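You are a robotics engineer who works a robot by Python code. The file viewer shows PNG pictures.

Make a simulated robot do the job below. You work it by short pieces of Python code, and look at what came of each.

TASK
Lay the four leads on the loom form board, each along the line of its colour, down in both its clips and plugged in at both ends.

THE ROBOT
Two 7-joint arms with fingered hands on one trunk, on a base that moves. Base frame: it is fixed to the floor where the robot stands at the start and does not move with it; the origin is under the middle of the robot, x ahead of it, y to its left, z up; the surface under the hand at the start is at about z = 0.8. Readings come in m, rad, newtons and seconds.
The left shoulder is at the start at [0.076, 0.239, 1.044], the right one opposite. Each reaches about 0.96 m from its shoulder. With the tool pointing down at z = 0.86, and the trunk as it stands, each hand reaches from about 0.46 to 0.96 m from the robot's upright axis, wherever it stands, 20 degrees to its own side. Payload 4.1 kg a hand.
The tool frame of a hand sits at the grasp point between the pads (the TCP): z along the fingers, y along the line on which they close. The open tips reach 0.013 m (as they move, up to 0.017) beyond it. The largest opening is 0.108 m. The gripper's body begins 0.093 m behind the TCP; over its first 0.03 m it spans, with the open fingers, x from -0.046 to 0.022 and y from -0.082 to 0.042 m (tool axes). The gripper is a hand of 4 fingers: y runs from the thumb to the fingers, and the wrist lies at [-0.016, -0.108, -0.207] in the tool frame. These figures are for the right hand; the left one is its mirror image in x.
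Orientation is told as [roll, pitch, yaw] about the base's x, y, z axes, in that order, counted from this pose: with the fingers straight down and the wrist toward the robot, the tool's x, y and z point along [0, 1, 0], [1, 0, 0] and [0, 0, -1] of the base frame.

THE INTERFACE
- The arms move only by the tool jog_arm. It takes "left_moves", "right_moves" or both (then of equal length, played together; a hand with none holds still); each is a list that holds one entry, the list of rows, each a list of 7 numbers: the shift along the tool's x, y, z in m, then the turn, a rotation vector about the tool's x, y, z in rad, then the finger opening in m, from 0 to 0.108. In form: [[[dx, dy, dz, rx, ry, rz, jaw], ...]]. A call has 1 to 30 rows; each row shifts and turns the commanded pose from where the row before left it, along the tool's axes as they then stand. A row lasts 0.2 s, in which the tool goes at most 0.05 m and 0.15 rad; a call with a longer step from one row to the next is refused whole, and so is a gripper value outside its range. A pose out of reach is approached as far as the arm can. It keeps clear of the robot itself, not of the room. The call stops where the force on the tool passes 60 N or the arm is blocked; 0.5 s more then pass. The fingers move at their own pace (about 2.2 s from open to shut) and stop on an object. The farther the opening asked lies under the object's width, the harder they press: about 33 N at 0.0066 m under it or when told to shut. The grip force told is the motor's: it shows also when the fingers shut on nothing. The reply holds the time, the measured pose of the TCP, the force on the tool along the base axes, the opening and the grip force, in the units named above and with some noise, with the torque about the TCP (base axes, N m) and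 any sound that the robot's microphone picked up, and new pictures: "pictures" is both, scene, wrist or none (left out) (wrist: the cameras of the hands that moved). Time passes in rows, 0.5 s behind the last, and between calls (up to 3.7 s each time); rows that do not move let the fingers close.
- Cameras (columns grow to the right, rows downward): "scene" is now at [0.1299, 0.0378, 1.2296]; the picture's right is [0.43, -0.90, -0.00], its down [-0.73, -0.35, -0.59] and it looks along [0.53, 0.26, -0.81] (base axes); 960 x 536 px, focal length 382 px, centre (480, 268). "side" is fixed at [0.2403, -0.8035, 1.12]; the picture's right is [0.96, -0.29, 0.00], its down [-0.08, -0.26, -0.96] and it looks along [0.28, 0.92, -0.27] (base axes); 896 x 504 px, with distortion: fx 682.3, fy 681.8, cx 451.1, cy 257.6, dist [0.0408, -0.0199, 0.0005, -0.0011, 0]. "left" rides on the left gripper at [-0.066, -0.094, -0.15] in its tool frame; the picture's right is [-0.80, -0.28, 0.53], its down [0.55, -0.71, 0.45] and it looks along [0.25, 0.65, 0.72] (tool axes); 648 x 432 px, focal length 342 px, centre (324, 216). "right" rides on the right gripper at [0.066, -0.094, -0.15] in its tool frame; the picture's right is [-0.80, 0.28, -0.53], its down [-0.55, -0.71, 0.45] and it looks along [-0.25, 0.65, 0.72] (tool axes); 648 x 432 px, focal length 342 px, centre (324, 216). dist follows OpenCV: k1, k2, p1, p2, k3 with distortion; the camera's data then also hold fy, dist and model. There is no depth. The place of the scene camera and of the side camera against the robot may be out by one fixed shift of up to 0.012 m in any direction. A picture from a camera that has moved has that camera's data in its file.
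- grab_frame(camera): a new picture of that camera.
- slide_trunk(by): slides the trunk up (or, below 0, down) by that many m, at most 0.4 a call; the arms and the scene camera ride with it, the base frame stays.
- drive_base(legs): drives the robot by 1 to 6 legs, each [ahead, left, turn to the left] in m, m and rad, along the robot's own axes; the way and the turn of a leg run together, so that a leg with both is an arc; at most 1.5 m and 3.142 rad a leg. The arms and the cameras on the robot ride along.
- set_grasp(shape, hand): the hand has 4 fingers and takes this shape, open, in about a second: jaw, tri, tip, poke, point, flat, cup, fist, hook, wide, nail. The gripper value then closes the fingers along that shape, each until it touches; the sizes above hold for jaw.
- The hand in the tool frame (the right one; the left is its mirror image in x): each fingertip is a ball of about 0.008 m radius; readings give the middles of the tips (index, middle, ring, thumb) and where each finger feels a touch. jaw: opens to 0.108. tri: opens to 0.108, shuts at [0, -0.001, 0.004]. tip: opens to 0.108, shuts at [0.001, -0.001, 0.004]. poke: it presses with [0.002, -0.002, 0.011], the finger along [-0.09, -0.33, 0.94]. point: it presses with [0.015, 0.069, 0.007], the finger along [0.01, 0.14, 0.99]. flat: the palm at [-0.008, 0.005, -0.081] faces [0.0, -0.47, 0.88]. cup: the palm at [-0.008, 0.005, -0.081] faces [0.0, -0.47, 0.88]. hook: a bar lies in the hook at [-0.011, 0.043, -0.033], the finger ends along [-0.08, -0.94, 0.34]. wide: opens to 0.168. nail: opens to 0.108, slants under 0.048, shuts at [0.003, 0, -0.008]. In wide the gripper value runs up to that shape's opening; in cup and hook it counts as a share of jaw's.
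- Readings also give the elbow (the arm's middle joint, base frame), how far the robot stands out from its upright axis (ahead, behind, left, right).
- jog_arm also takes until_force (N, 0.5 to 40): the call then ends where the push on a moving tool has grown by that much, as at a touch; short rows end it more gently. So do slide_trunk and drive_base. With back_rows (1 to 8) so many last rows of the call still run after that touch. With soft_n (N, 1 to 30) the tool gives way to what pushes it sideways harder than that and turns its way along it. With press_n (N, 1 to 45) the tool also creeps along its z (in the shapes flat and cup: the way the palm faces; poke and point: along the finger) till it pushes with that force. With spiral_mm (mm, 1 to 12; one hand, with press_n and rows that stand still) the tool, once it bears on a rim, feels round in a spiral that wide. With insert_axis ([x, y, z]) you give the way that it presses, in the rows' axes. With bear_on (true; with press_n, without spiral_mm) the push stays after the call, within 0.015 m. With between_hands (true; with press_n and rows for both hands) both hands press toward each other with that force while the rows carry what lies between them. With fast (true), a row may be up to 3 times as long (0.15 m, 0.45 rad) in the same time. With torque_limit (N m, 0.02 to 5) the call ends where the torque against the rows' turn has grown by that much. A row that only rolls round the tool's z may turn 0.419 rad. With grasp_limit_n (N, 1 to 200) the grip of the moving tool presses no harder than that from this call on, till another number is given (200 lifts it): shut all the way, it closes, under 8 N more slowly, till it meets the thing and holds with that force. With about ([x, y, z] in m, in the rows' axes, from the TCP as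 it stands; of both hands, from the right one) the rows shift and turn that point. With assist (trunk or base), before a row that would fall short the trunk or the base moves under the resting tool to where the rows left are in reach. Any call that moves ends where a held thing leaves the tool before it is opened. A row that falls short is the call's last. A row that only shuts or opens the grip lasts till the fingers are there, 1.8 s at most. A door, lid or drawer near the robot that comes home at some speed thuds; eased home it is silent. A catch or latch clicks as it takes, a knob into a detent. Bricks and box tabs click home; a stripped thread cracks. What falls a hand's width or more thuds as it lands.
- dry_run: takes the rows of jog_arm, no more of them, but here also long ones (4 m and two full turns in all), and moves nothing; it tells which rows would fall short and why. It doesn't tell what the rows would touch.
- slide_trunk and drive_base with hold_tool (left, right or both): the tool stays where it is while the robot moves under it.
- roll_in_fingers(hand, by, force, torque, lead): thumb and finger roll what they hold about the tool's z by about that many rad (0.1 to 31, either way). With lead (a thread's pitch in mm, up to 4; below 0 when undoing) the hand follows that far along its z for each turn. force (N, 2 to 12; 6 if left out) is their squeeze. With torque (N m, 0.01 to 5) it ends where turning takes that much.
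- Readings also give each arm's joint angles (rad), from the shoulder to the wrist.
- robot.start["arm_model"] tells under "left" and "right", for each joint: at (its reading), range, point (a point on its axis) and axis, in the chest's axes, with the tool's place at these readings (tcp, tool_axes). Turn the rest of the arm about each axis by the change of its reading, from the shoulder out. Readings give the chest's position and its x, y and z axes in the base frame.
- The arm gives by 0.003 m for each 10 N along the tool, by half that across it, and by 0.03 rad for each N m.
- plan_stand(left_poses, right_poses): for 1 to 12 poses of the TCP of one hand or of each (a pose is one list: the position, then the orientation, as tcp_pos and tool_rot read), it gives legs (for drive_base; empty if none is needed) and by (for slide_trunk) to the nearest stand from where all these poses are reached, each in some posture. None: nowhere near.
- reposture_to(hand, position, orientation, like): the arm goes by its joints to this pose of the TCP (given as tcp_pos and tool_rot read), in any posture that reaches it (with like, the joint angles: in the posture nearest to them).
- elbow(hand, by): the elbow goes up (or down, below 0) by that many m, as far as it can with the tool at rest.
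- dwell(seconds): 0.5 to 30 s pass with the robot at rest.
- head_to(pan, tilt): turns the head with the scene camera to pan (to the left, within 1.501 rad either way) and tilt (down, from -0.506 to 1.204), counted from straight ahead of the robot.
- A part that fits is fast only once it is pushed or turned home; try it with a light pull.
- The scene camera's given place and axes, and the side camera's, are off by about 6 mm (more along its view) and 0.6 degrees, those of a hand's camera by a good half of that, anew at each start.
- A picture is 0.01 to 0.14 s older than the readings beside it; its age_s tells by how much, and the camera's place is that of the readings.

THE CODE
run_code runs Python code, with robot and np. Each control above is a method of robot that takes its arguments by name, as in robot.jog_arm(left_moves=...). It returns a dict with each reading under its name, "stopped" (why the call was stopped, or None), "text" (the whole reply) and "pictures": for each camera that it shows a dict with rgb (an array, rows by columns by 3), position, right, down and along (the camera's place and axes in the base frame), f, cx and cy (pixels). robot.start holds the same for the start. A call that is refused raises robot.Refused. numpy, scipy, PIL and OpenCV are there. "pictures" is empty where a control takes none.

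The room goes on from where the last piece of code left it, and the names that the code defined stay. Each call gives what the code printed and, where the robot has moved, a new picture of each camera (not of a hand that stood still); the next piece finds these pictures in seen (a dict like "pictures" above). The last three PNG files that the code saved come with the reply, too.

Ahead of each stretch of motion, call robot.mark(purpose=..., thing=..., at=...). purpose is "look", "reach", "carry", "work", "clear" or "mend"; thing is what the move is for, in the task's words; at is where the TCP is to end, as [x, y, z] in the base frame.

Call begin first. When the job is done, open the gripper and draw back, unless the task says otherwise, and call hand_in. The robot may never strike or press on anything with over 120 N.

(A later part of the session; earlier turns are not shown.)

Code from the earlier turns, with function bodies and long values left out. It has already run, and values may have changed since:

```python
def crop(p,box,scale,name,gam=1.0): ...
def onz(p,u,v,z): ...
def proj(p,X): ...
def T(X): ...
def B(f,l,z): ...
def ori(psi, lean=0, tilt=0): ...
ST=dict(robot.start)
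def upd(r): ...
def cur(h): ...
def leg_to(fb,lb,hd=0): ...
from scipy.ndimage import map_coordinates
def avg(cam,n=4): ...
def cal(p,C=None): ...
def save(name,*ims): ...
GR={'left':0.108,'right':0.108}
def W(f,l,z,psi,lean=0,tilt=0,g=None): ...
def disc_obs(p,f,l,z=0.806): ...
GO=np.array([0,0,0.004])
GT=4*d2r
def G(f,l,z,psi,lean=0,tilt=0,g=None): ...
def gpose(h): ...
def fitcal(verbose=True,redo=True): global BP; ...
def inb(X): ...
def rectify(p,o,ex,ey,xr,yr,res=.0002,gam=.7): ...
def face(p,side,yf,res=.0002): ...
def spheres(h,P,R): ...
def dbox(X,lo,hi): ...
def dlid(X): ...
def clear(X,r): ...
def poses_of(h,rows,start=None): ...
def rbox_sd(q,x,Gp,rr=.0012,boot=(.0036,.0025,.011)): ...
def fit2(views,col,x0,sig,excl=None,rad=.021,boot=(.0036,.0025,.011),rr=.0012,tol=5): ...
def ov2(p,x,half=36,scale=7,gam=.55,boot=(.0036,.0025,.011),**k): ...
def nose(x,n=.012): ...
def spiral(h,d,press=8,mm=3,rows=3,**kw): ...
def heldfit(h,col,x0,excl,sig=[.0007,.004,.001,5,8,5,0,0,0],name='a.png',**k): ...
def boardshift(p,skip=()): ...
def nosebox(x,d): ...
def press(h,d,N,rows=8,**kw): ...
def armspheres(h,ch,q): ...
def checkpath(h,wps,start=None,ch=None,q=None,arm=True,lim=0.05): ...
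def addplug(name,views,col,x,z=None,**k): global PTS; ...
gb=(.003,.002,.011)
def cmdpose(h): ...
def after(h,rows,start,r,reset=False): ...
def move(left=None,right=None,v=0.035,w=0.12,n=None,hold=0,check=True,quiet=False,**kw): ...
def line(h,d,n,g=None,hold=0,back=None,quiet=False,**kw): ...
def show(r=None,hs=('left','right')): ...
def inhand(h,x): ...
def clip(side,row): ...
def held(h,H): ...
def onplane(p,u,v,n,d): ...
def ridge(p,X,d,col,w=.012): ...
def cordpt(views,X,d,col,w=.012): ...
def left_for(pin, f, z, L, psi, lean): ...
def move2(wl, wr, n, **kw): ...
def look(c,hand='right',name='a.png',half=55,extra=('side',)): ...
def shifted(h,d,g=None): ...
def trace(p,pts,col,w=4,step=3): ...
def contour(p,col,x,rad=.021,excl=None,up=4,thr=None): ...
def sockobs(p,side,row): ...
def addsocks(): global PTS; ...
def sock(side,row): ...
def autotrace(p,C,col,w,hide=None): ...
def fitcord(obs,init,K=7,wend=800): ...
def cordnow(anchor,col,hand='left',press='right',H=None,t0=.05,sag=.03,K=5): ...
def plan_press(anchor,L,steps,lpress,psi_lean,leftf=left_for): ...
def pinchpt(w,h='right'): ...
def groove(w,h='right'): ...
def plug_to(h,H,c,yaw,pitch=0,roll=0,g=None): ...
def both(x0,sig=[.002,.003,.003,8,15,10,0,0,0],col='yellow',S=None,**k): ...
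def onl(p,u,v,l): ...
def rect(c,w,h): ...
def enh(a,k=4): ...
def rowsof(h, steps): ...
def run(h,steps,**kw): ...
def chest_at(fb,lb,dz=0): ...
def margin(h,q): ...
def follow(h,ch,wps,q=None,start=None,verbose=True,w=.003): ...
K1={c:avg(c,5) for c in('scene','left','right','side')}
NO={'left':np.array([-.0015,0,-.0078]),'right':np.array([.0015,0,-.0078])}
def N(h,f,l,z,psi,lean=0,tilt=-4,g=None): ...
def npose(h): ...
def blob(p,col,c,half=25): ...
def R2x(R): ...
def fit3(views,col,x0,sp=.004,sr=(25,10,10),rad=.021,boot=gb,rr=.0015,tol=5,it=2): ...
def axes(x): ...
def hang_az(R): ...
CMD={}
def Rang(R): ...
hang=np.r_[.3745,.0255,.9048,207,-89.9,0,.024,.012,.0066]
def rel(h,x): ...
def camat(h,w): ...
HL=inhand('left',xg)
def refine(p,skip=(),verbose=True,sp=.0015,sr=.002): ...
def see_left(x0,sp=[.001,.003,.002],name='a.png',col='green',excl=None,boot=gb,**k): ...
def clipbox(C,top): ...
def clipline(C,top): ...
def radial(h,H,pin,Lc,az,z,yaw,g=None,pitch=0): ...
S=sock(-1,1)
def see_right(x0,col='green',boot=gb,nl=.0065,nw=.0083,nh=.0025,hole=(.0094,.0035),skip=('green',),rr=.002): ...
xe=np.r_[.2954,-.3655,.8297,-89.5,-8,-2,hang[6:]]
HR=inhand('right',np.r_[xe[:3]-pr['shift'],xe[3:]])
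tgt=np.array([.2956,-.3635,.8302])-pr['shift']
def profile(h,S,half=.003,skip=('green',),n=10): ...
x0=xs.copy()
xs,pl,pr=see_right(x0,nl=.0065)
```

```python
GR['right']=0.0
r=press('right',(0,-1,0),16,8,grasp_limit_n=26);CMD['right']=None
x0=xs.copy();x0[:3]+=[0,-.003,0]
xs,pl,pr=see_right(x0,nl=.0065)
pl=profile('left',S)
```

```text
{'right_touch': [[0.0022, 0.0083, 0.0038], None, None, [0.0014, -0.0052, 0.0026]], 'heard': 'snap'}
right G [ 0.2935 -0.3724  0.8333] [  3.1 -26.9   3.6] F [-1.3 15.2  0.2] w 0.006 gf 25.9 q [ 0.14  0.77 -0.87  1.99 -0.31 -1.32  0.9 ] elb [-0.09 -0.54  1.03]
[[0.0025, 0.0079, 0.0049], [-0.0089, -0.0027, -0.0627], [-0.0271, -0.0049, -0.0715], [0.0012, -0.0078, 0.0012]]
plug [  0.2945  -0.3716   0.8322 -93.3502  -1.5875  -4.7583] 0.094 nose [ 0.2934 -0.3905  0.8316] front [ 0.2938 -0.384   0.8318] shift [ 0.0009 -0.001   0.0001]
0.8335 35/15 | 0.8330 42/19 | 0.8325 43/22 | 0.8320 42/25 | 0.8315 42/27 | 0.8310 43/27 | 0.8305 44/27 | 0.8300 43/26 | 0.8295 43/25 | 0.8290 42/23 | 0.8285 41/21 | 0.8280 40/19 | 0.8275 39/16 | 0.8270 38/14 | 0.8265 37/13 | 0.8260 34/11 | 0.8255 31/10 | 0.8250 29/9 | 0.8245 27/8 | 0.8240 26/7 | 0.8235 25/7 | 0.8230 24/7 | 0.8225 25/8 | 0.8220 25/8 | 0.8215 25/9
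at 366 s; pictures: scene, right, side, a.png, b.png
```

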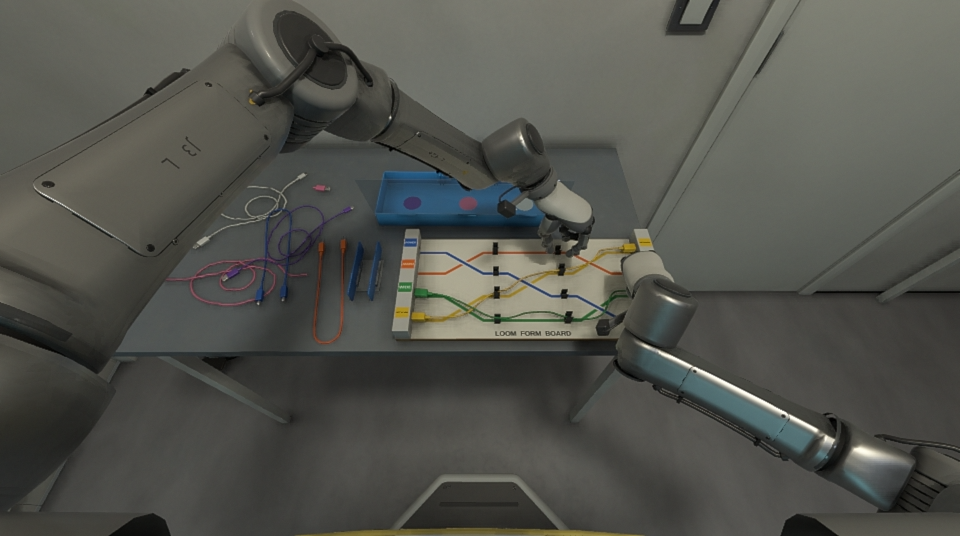

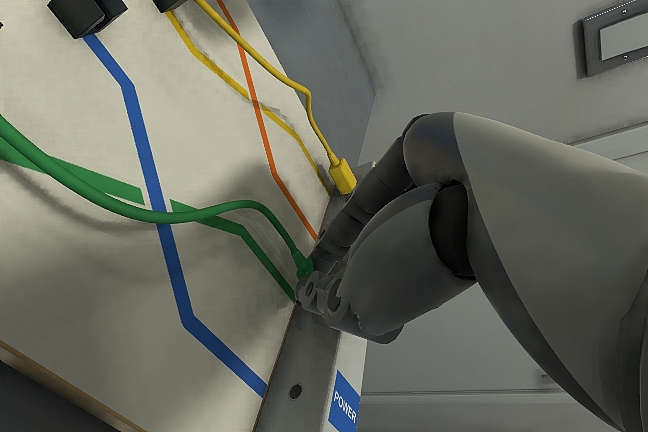

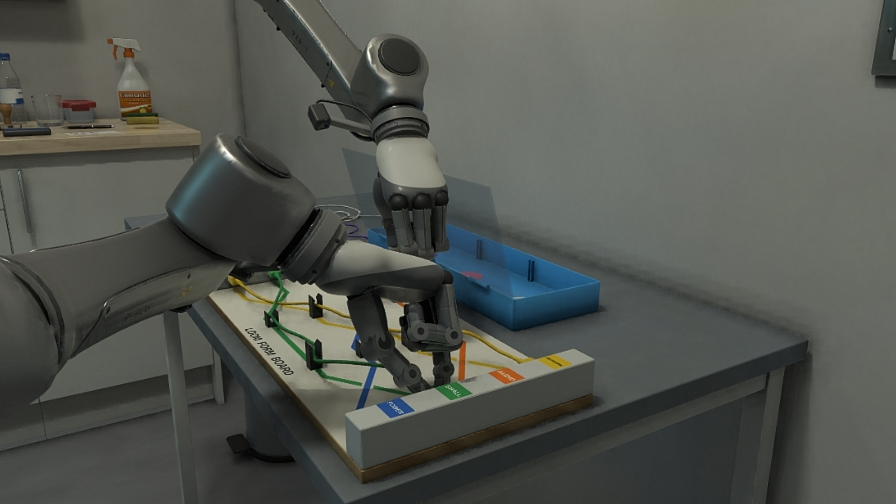

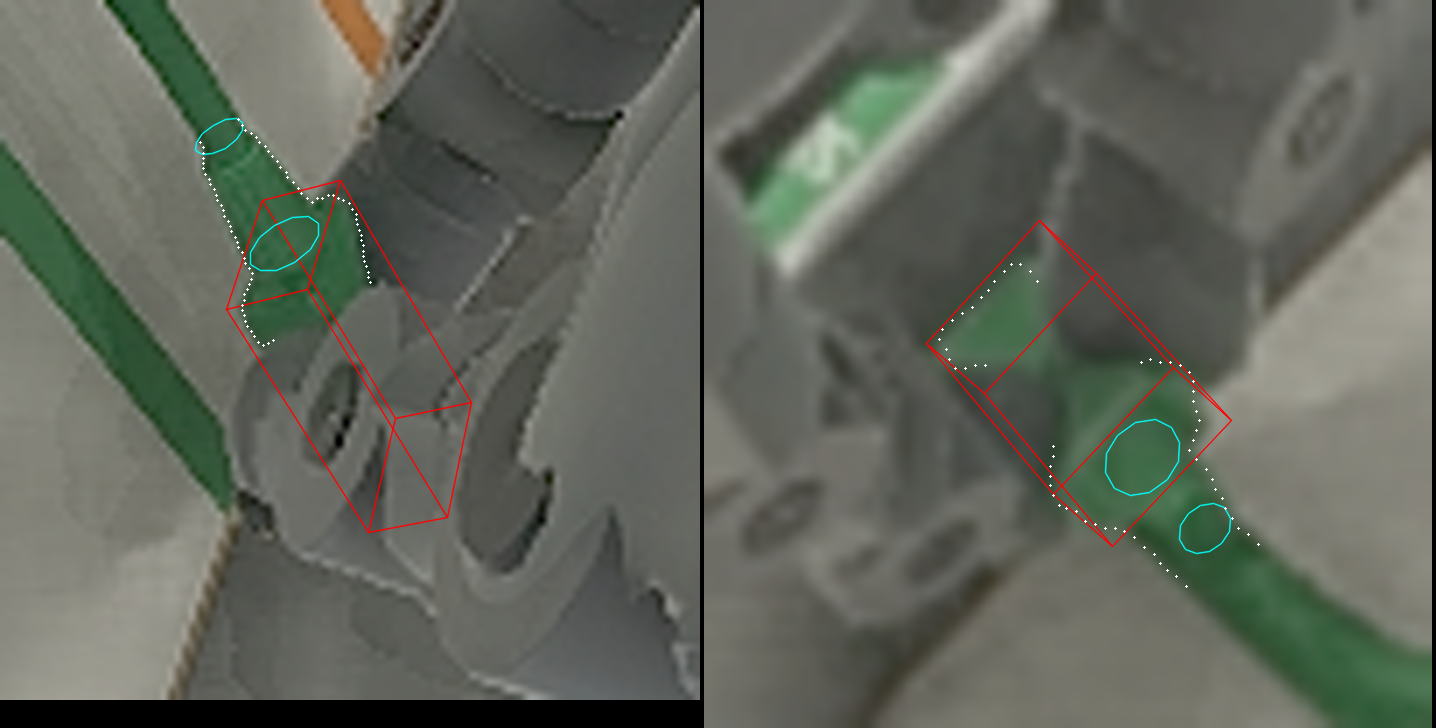

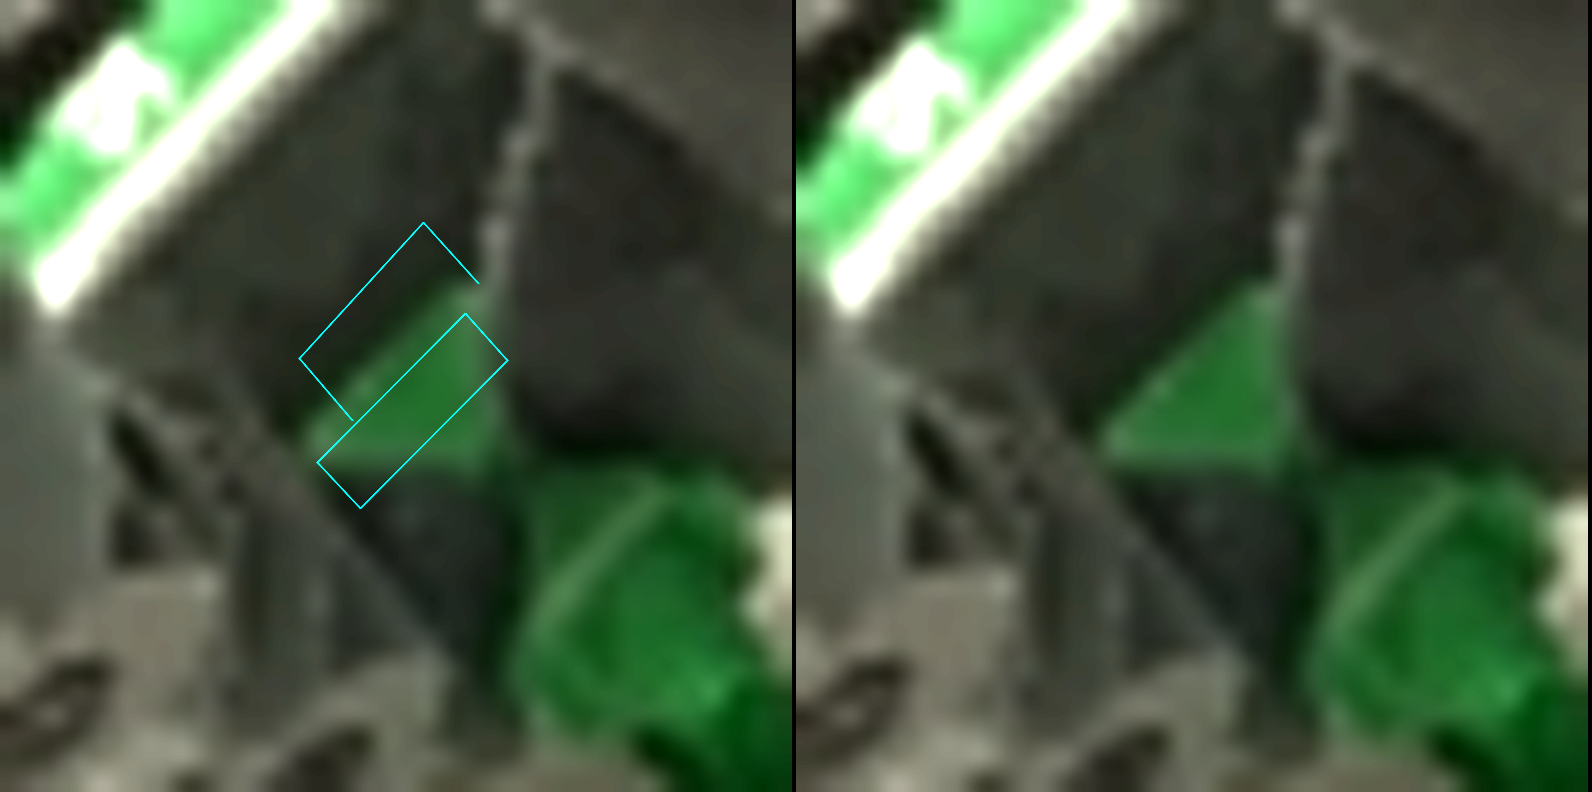

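```python
F=T(ST['right_wrist_force']);print(F)
robot.mark(purpose='work',thing='green lead, light pull on the small plug',at=[float(v) for v in cur('right')[0]])
r=line('right',(-.0005,float(F[1])/1900+.0010,0),4,hold=2)
xs,pl,pr=see_right(xs,nl=.0065)
pl=profile('left',S)
```

```text
[-1.1639 15.5491  0.4   ]
{'right_touch': [[0.0015, 0.0081, 0.0042], None, None, [0.001, -0.0051, 0.0015]]}
right G [ 0.2939 -0.3701  0.8319] [  2.5 -27.3   3.6] F [0.2 1.3 0.3] w 0.0059 gf 26.1 q [ 0.14  0.75 -0.87  1.98 -0.32 -1.35  0.9 ] elb [-0.09 -0.53  1.03]
plug [  0.295   -0.3717   0.8307 -91.8091   2.2226  -4.631 ] 0.094 nose [ 0.2944 -0.3907  0.8315] front [ 0.2946 -0.3842  0.8312] shift [0.     0.0001 0.0008]
0.8335 30/14 | 0.8330 40/19 | 0.8325 49/24 | 0.8320 53/29 | 0.8315 53/32 | 0.8310 53/35 | 0.8305 52/37 | 0.8300 52/38 | 0.8295 52/37 | 0.8290 52/36 | 0.8285 50/35 | 0.8280 48/33 | 0.8275 45/31 | 0.8270 43/29 | 0.8265 42/27 | 0.8260 41/24 | 0.8255 40/22 | 0.8250 39/20 | 0.8245 38/18 | 0.8240 37/16 | 0.8235 35/14 | 0.8230 33/12 | 0.8225 31/10 | 0.8220 30/9 | 0.8215 28/8
at 367 s; pictures: scene, side, a.png, b.png
```

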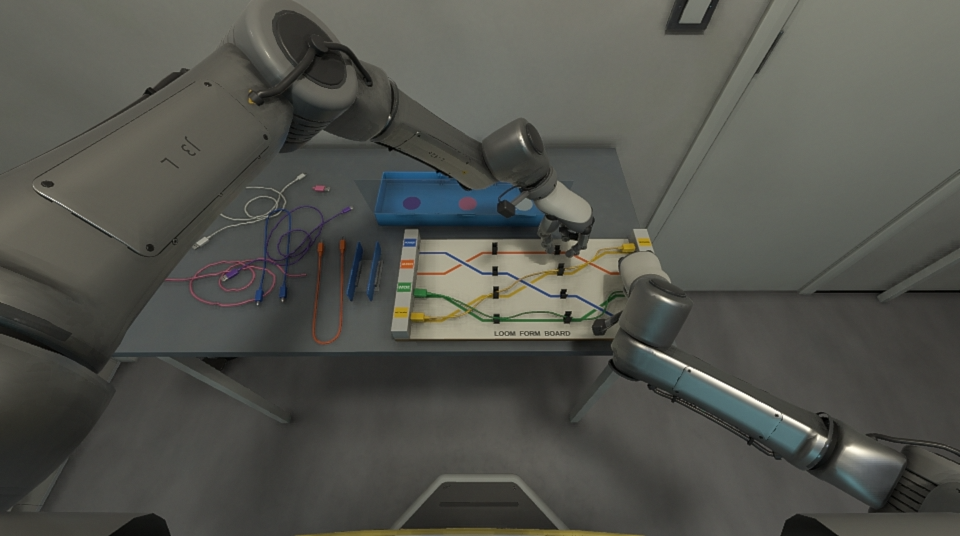

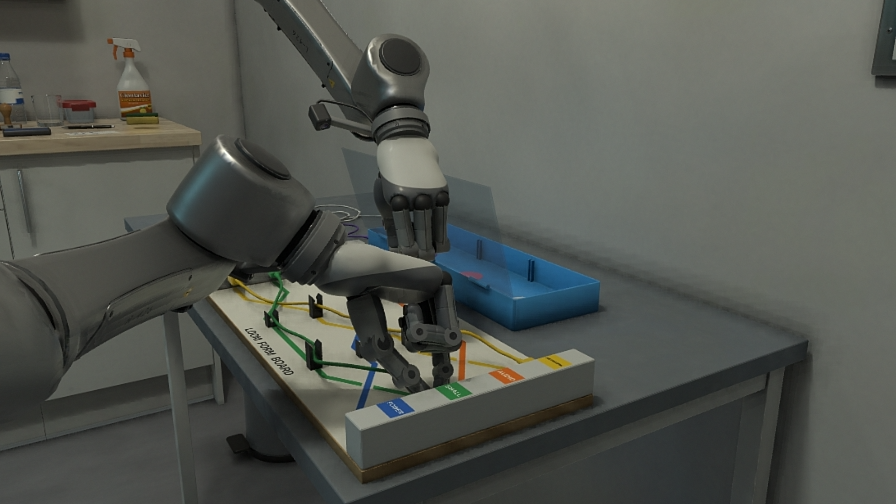

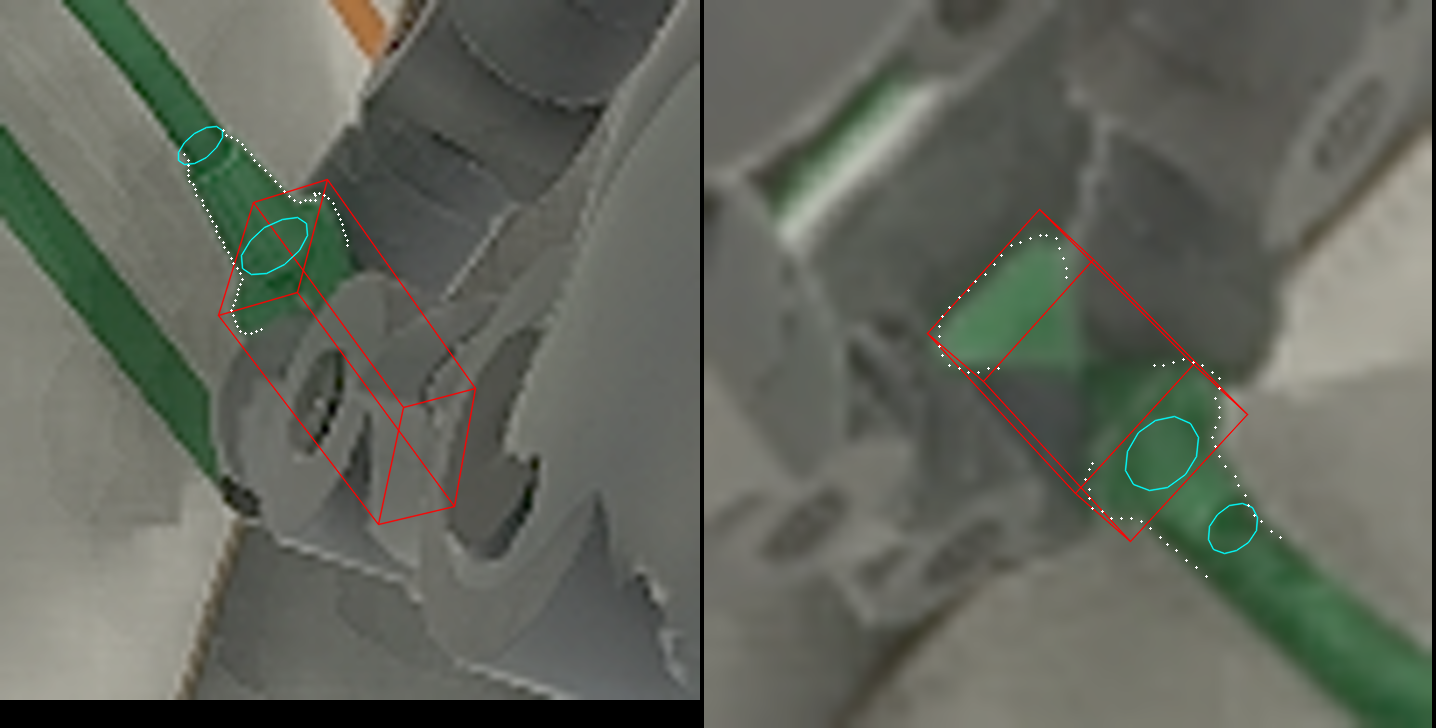

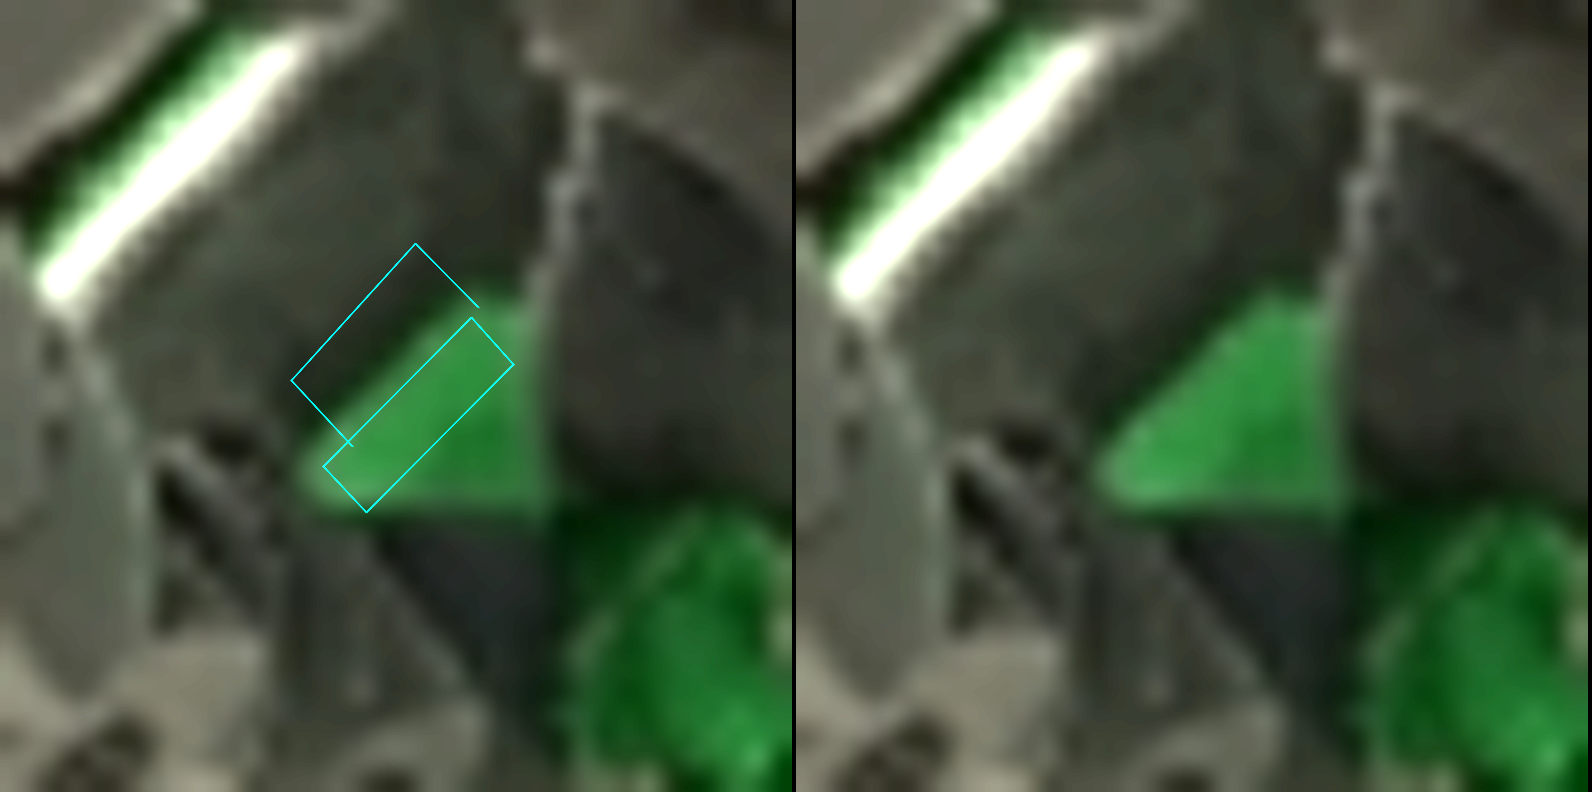

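```python
r=line('right',(0,.0026,0),2,hold=2)
pl=profile('left',S)
pc=K1['scene'];crop(pc,(170,260,400,490),5,'a.png',.7);crop(K1['left'],(440,180,648,432),5,'b.png',.7);crop(K1['right'],(0,0,260,190),5,'c.png',.7)
```

```text
{'right_touch': [[0.0013, 0.0066, 0.0044], None, None, [0.0014, -0.005, 0.0025]]}
right G [ 0.2941 -0.3699  0.8314] [  2.4 -27.3   3.5] F [-0.7 -5.6 -0.2] w 0.0056 gf 25.7 q [ 0.15  0.75 -0.87  1.98 -0.32 -1.35  0.9 ] elb [-0.09 -0.53  1.02]
0.8335 29/15 | 0.8330 40/20 | 0.8325 51/26 | 0.8320 58/31 | 0.8315 59/36 | 0.8310 59/39 | 0.8305 59/41 | 0.8300 59/42 | 0.8295 57/42 | 0.8290 55/40 | 0.8285 54/38 | 0.8280 52/37 | 0.8275 50/35 | 0.8270 47/33 | 0.8265 45/30 | 0.8260 43/28 | 0.8255 42/25 | 0.8250 41/23 | 0.8245 40/20 | 0.8240 38/18 | 0.8235 36/17 | 0.8230 34/15 | 0.8225 33/13 | 0.8220 32/12 | 0.8215 30/11
at 369 s; pictures: scene, side, a.png, b.png, c.png
```

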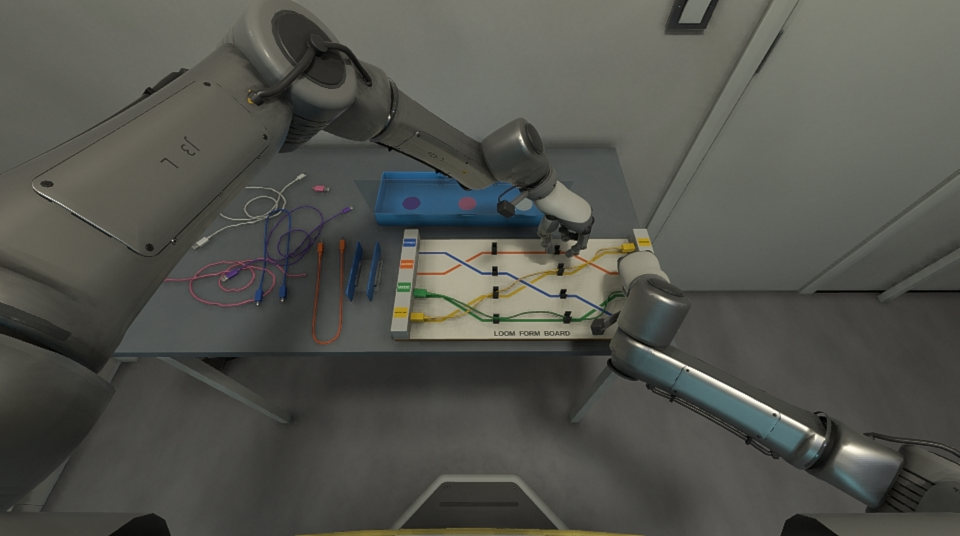

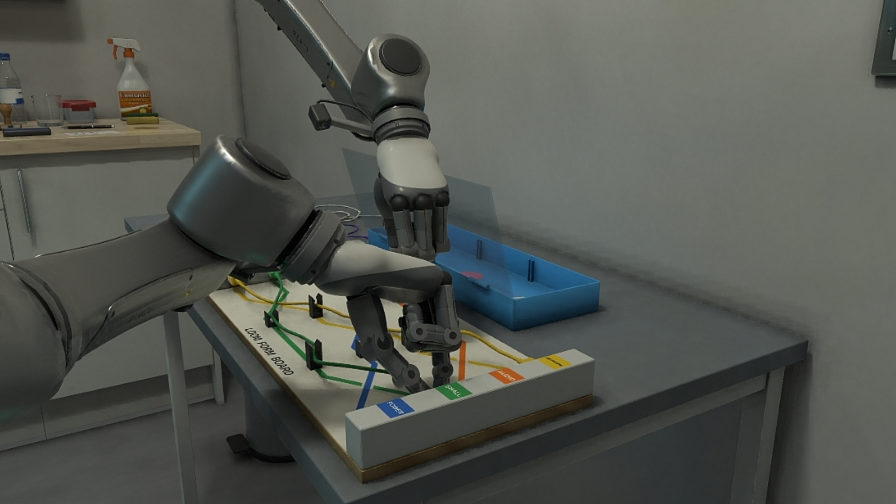

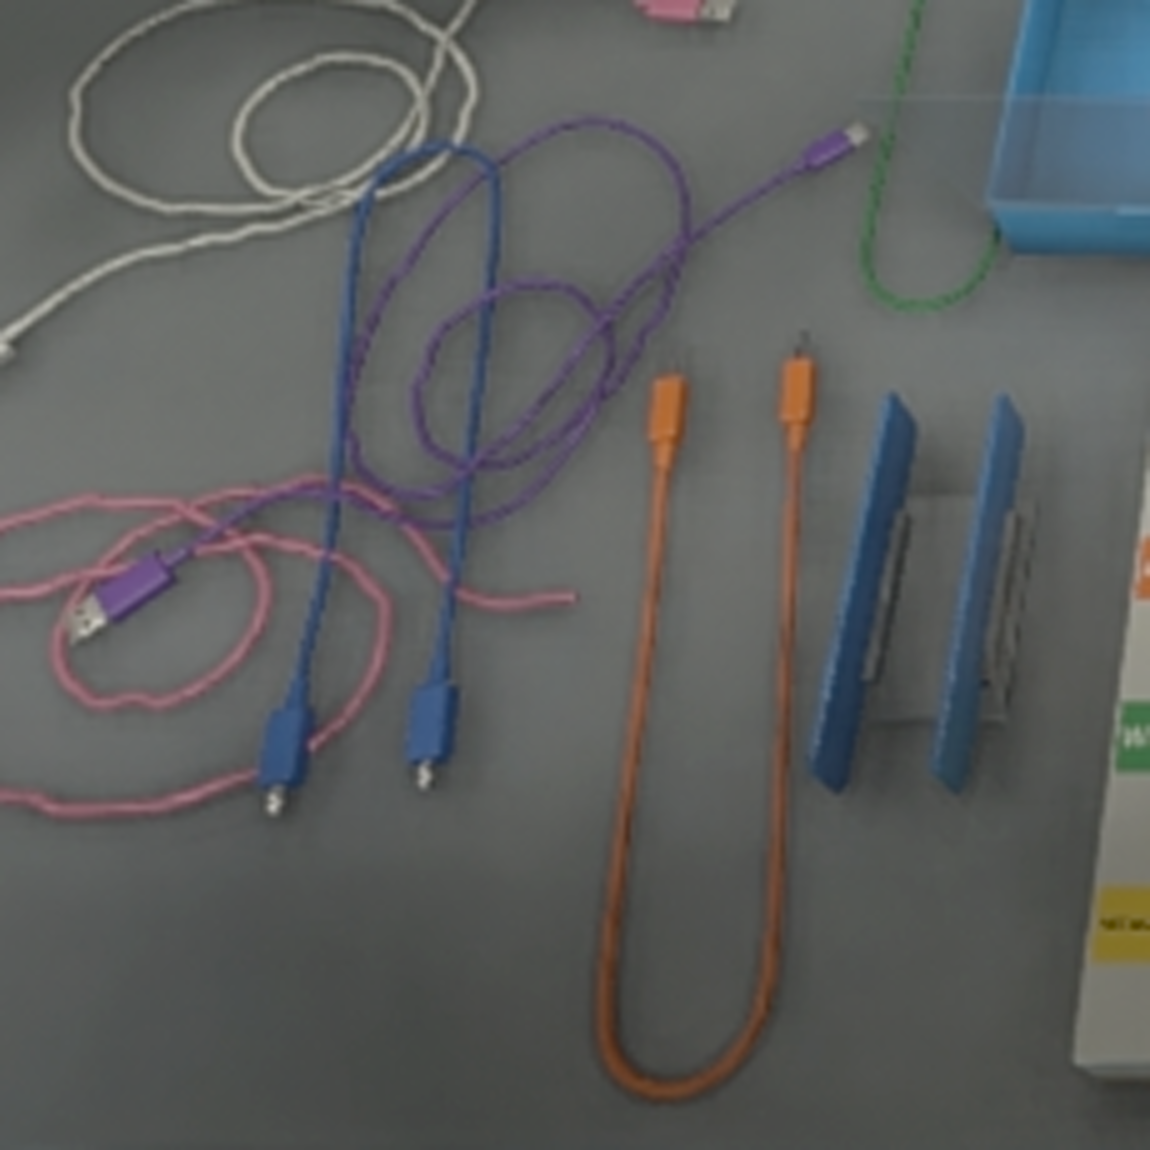

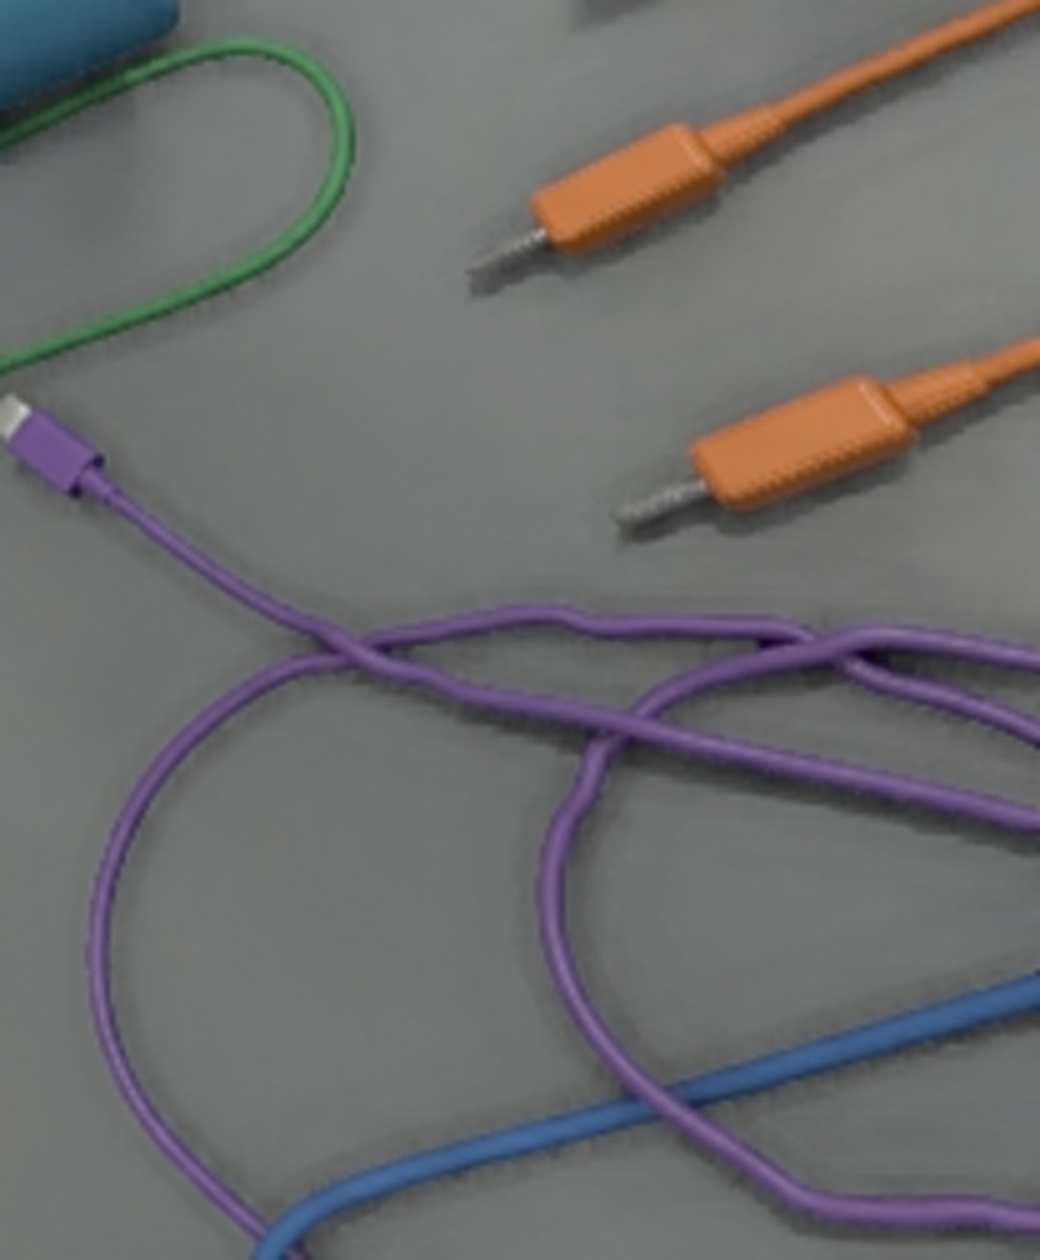

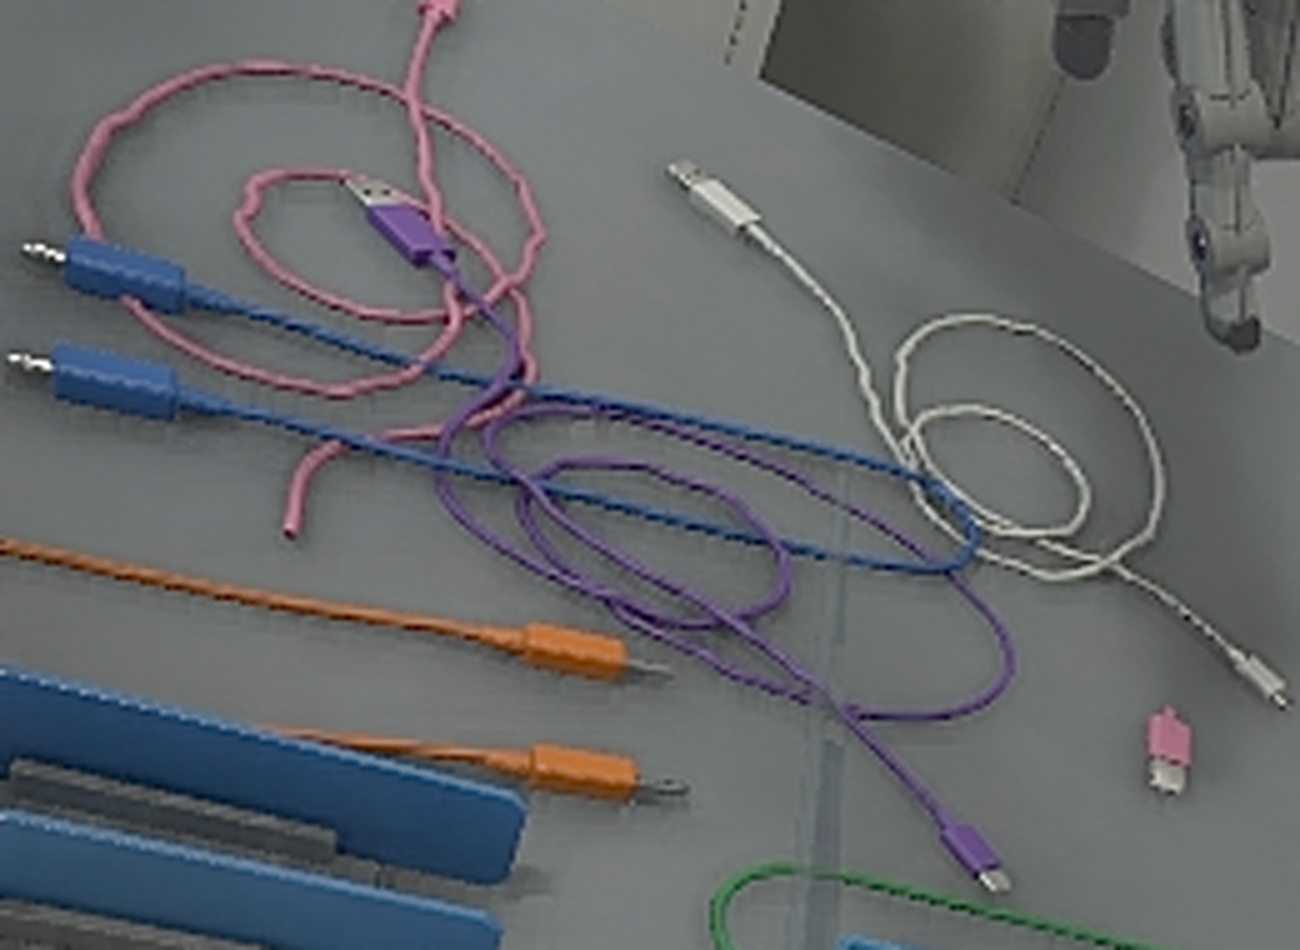

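```python
vs=[K1['scene'],K1['left'],K1['right']]
for p in vs: p['excl']=None
ob=(.003,.002,.011)
def guess(uv,z): return T(onz(cal(K1['scene']),170+uv[0]/5,260+uv[1]/5,z))
OA=np.r_[guess((668,408),.805),0,0,0,.025,.0105,.009];OB=np.r_[guess((797,392),.805),0,0,0,.025,.0105,.009]
OA,sd=fit2(vs,'orange',OA,[.004,.004,.001,5,0,0,.002,.002,.002],boot=ob,rad=.019);print(OA,sd);ims=[ov2(p,OA,half=h_,scale=int(240/h_),boot=ob) for p,h_ in zip(vs,(15,40,20))];save('a.png',*ims)
OB,sd=fit2(vs,'orange',OB,[.004,.004,.001,5,0,0,.002,.002,.002],boot=ob,rad=.019);print(OB,sd);ims=[ov2(p,OB,half=h_,scale=int(240/h_),boot=ob) for p,h_ in zip(vs,(15,40,20))];save('b.png',*ims)
v2=[K1['scene'],K1['right']]
BA=np.r_[guess((285,745),.806),180,0,0,.025,.012,.011];BB=np.r_[guess((432,722),.806),180,0,0,.025,.012,.011]
BA,sd=fit2(v2,'blue',BA,[.004,.004,.001,5,0,0,.002,.002,.002],boot=ob,rad=.019);print(BA,sd)
BB,sd=fit2(v2,'blue',BB,[.004,.004,.001,5,0,0,.002,.002,.002],boot=ob,rad=.019);print(BB,sd)
save('c.png',*[ov2(p,x_,half=18,scale=11,boot=ob) for x_ in(BA,BB) for p in v2])
for nm,pts in(('orange',[(663,465),(625,800),(605,1030),(625,1080),(670,1093),(725,1070),(768,1000),(783,750),(795,450)]),('blue',[(303,680),(330,560),(347,330),(365,200),(400,158),(445,146),(485,162),(497,250),(470,470),(442,660)])):
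    P_=np.array([guess(a,.802) for a in pts]);print(nm,np.round(P_[:,:2],3).tolist(),np.linalg.norm(np.diff(P_,axis=0),axis=1).sum())
print(guess((895,395),.845),guess((830,790),.8),guess((905,430),.8),guess((812,760),.845))
```

```text
[0.4221 0.3008 0.8065 9.0591 0.     0.     0.0255 0.0098 0.0092] [0.0002 0.0001 0.0003 0.7362 0.     0.     0.0004 0.0004 0.0009]
[0.4296 0.2536 0.8065 9.251  0.     0.     0.0258 0.01   0.0085] [0.0002 0.0001 0.0002 0.876  0.     0.     0.0005 0.0006 0.001 ]
[  0.2989   0.3977   0.8072 189.1189   0.       0.       0.0238   0.0105   0.0107] [0.0005 0.0006 0.0006 1.8348 0.     0.     0.0009 0.001  0.001 ]
[  0.3071   0.3507   0.8077 189.7626   0.       0.       0.024    0.0113   0.0107] [0.0005 0.0006 0.0006 1.8298 0.     0.     0.0009 0.0009 0.001 ]
orange [[0.402, 0.298], [0.283, 0.279], [0.214, 0.266], [0.2, 0.256], [0.197, 0.241], [0.203, 0.225], [0.223, 0.217], [0.3, 0.23], [0.408, 0.25]] 0.4497989858168334
blue [[0.322, 0.402], [0.365, 0.409], [0.456, 0.435], [0.514, 0.448], [0.533, 0.441], [0.539, 0.425], [0.532, 0.406], [0.491, 0.388], [0.4, 0.369], [0.33, 0.356]] 0.46472581407314817
[0.4118 0.2014 0.845 ] [0.2876 0.2115 0.8   ] [0.4172 0.2114 0.8   ] [0.2866 0.2031 0.845 ]
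at 369 s; pictures: a.png, b.png, c.png
```

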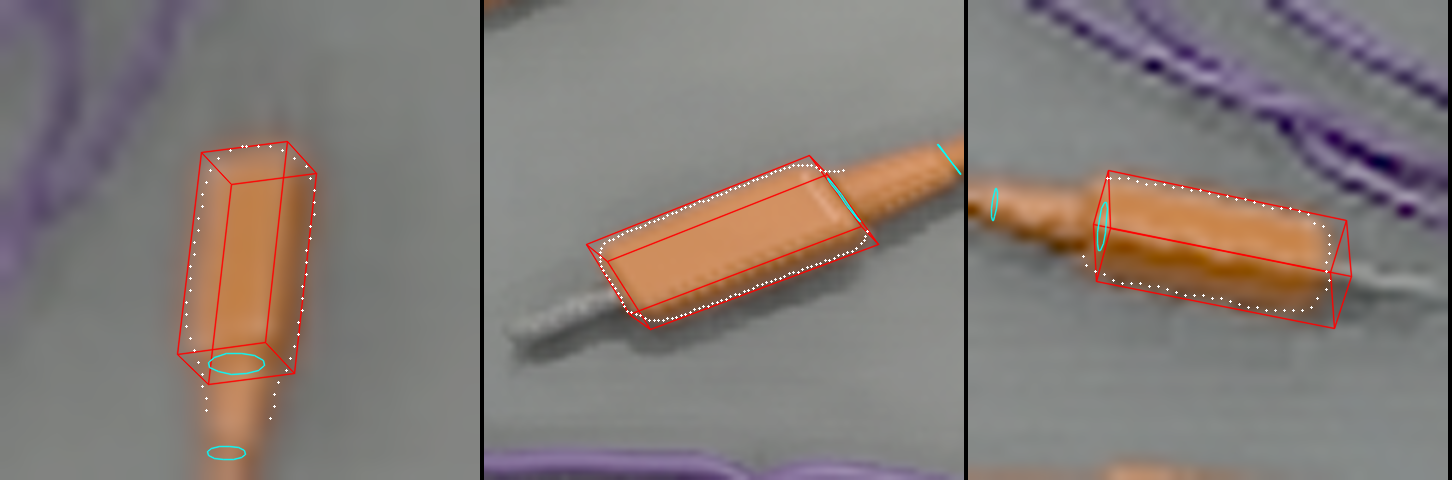

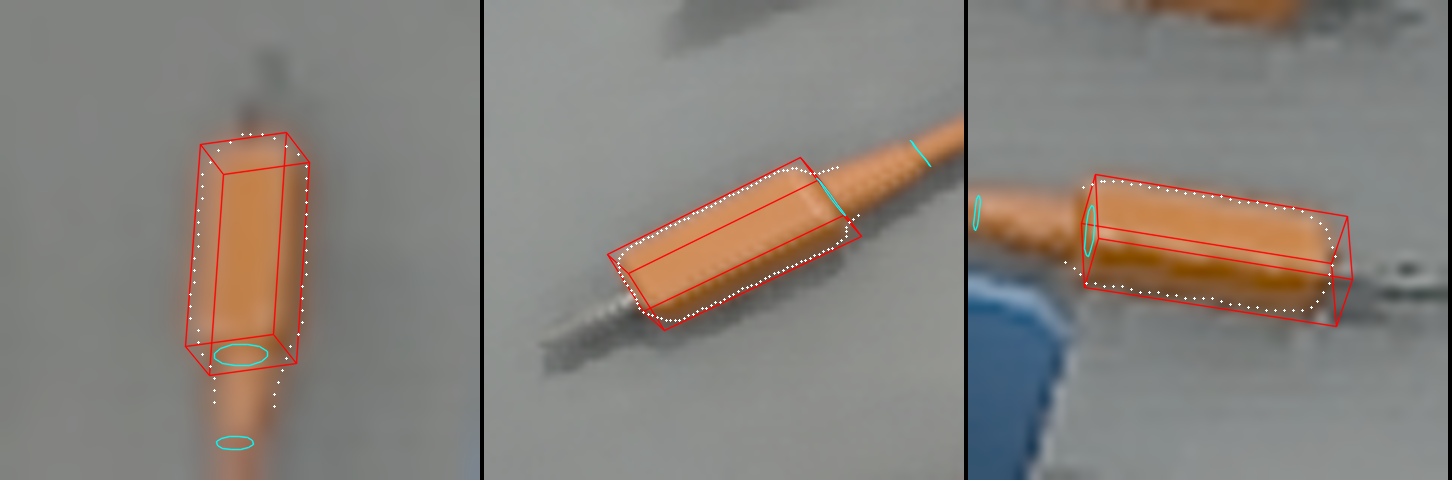

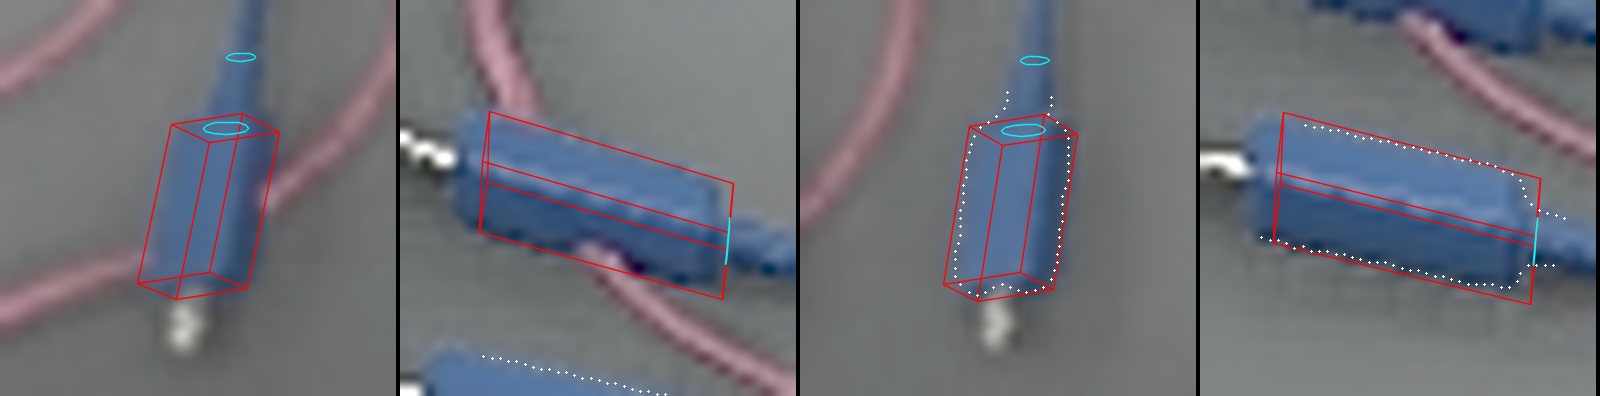

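```python
import inspect
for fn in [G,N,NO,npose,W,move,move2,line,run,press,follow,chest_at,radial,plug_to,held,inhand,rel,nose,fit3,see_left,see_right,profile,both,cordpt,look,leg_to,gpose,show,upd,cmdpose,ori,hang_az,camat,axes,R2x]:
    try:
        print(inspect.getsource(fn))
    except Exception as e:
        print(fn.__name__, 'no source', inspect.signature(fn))
show()
```

```text
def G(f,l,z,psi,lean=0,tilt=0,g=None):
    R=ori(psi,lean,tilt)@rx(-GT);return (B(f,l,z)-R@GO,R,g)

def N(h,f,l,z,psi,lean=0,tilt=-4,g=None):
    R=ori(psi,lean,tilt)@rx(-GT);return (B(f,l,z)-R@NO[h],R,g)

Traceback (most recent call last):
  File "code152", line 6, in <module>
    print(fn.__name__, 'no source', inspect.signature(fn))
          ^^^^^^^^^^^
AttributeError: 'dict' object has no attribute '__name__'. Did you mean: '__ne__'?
at 369 s; pictures: none, as the robot has not moved
```

```python
print(NO,GO,GT)
show();print(OA,OB,BA,BB,ob,gb,HL,HR)
```

```text
{'left': array([-0.0015,  0.    , -0.0078]), 'right': array([ 0.0015,  0.    , -0.0078])} [0.    0.    0.004] 0.06981317007977318
left G [ 0.3504 -0.2093  0.8864] [-103.2    0.1   -3.9] F [-0.6  1.   0.6] w 0.0194 gf 0.0 q [ 1.56  0.2  -2.2   1.1   0.    0.51  1.43] elb [0.24 0.13 1.29]
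right G [ 0.2941 -0.3699  0.8314] [  2.4 -27.3   3.5] F [-0.4 -6.2  0.5] w 0.0056 gf 25.7 q [ 0.15  0.75 -0.87  1.98 -0.32 -1.35  0.9 ] elb [-0.09 -0.53  1.02]
[0.4221 0.3008 0.8065 9.0591 0.     0.     0.0255 0.0098 0.0092] [0.4296 0.2536 0.8065 9.251  0.     0.     0.0258 0.01   0.0085] [  0.2989   0.3977   0.8072 189.1189   0.       0.       0.0238   0.0105   0.0107] [  0.3071   0.3507   0.8077 189.7626   0.       0.       0.024    0.0113   0.0107] (0.003, 0.002, 0.011) (0.003, 0.002, 0.011) (array([-0.0012,  0.0009, -0.0051]), array([[ 0.9413,  0.0399,  0.3353],
       [ 0.0159, -0.9971,  0.074 ],
       [ 0.3373, -0.0643, -0.9392]])) (array([-0.006 ,  0.0006,  0.0076]), array([[-0.8844, -0.0044, -0.4667],
       [-0.0804,  0.9864,  0.1431],
       [ 0.4597,  0.1641, -0.8728]]))
at 369 s; pictures: none, as the robot has not moved
```

```python
p=avg('scene',3);s=avg('side',3)
from PIL import Image
Image.fromarray(np.clip(p['rgb'],0,255).astype(np.uint8)).resize((1920,1072),Image.LANCZOS).save('a.png')
Image.fromarray(np.clip(s['rgb'],0,255).astype(np.uint8)).resize((1792,1008),Image.LANCZOS).save('b.png')
```

```text
at 369 s; pictures: a.png, b.png
```

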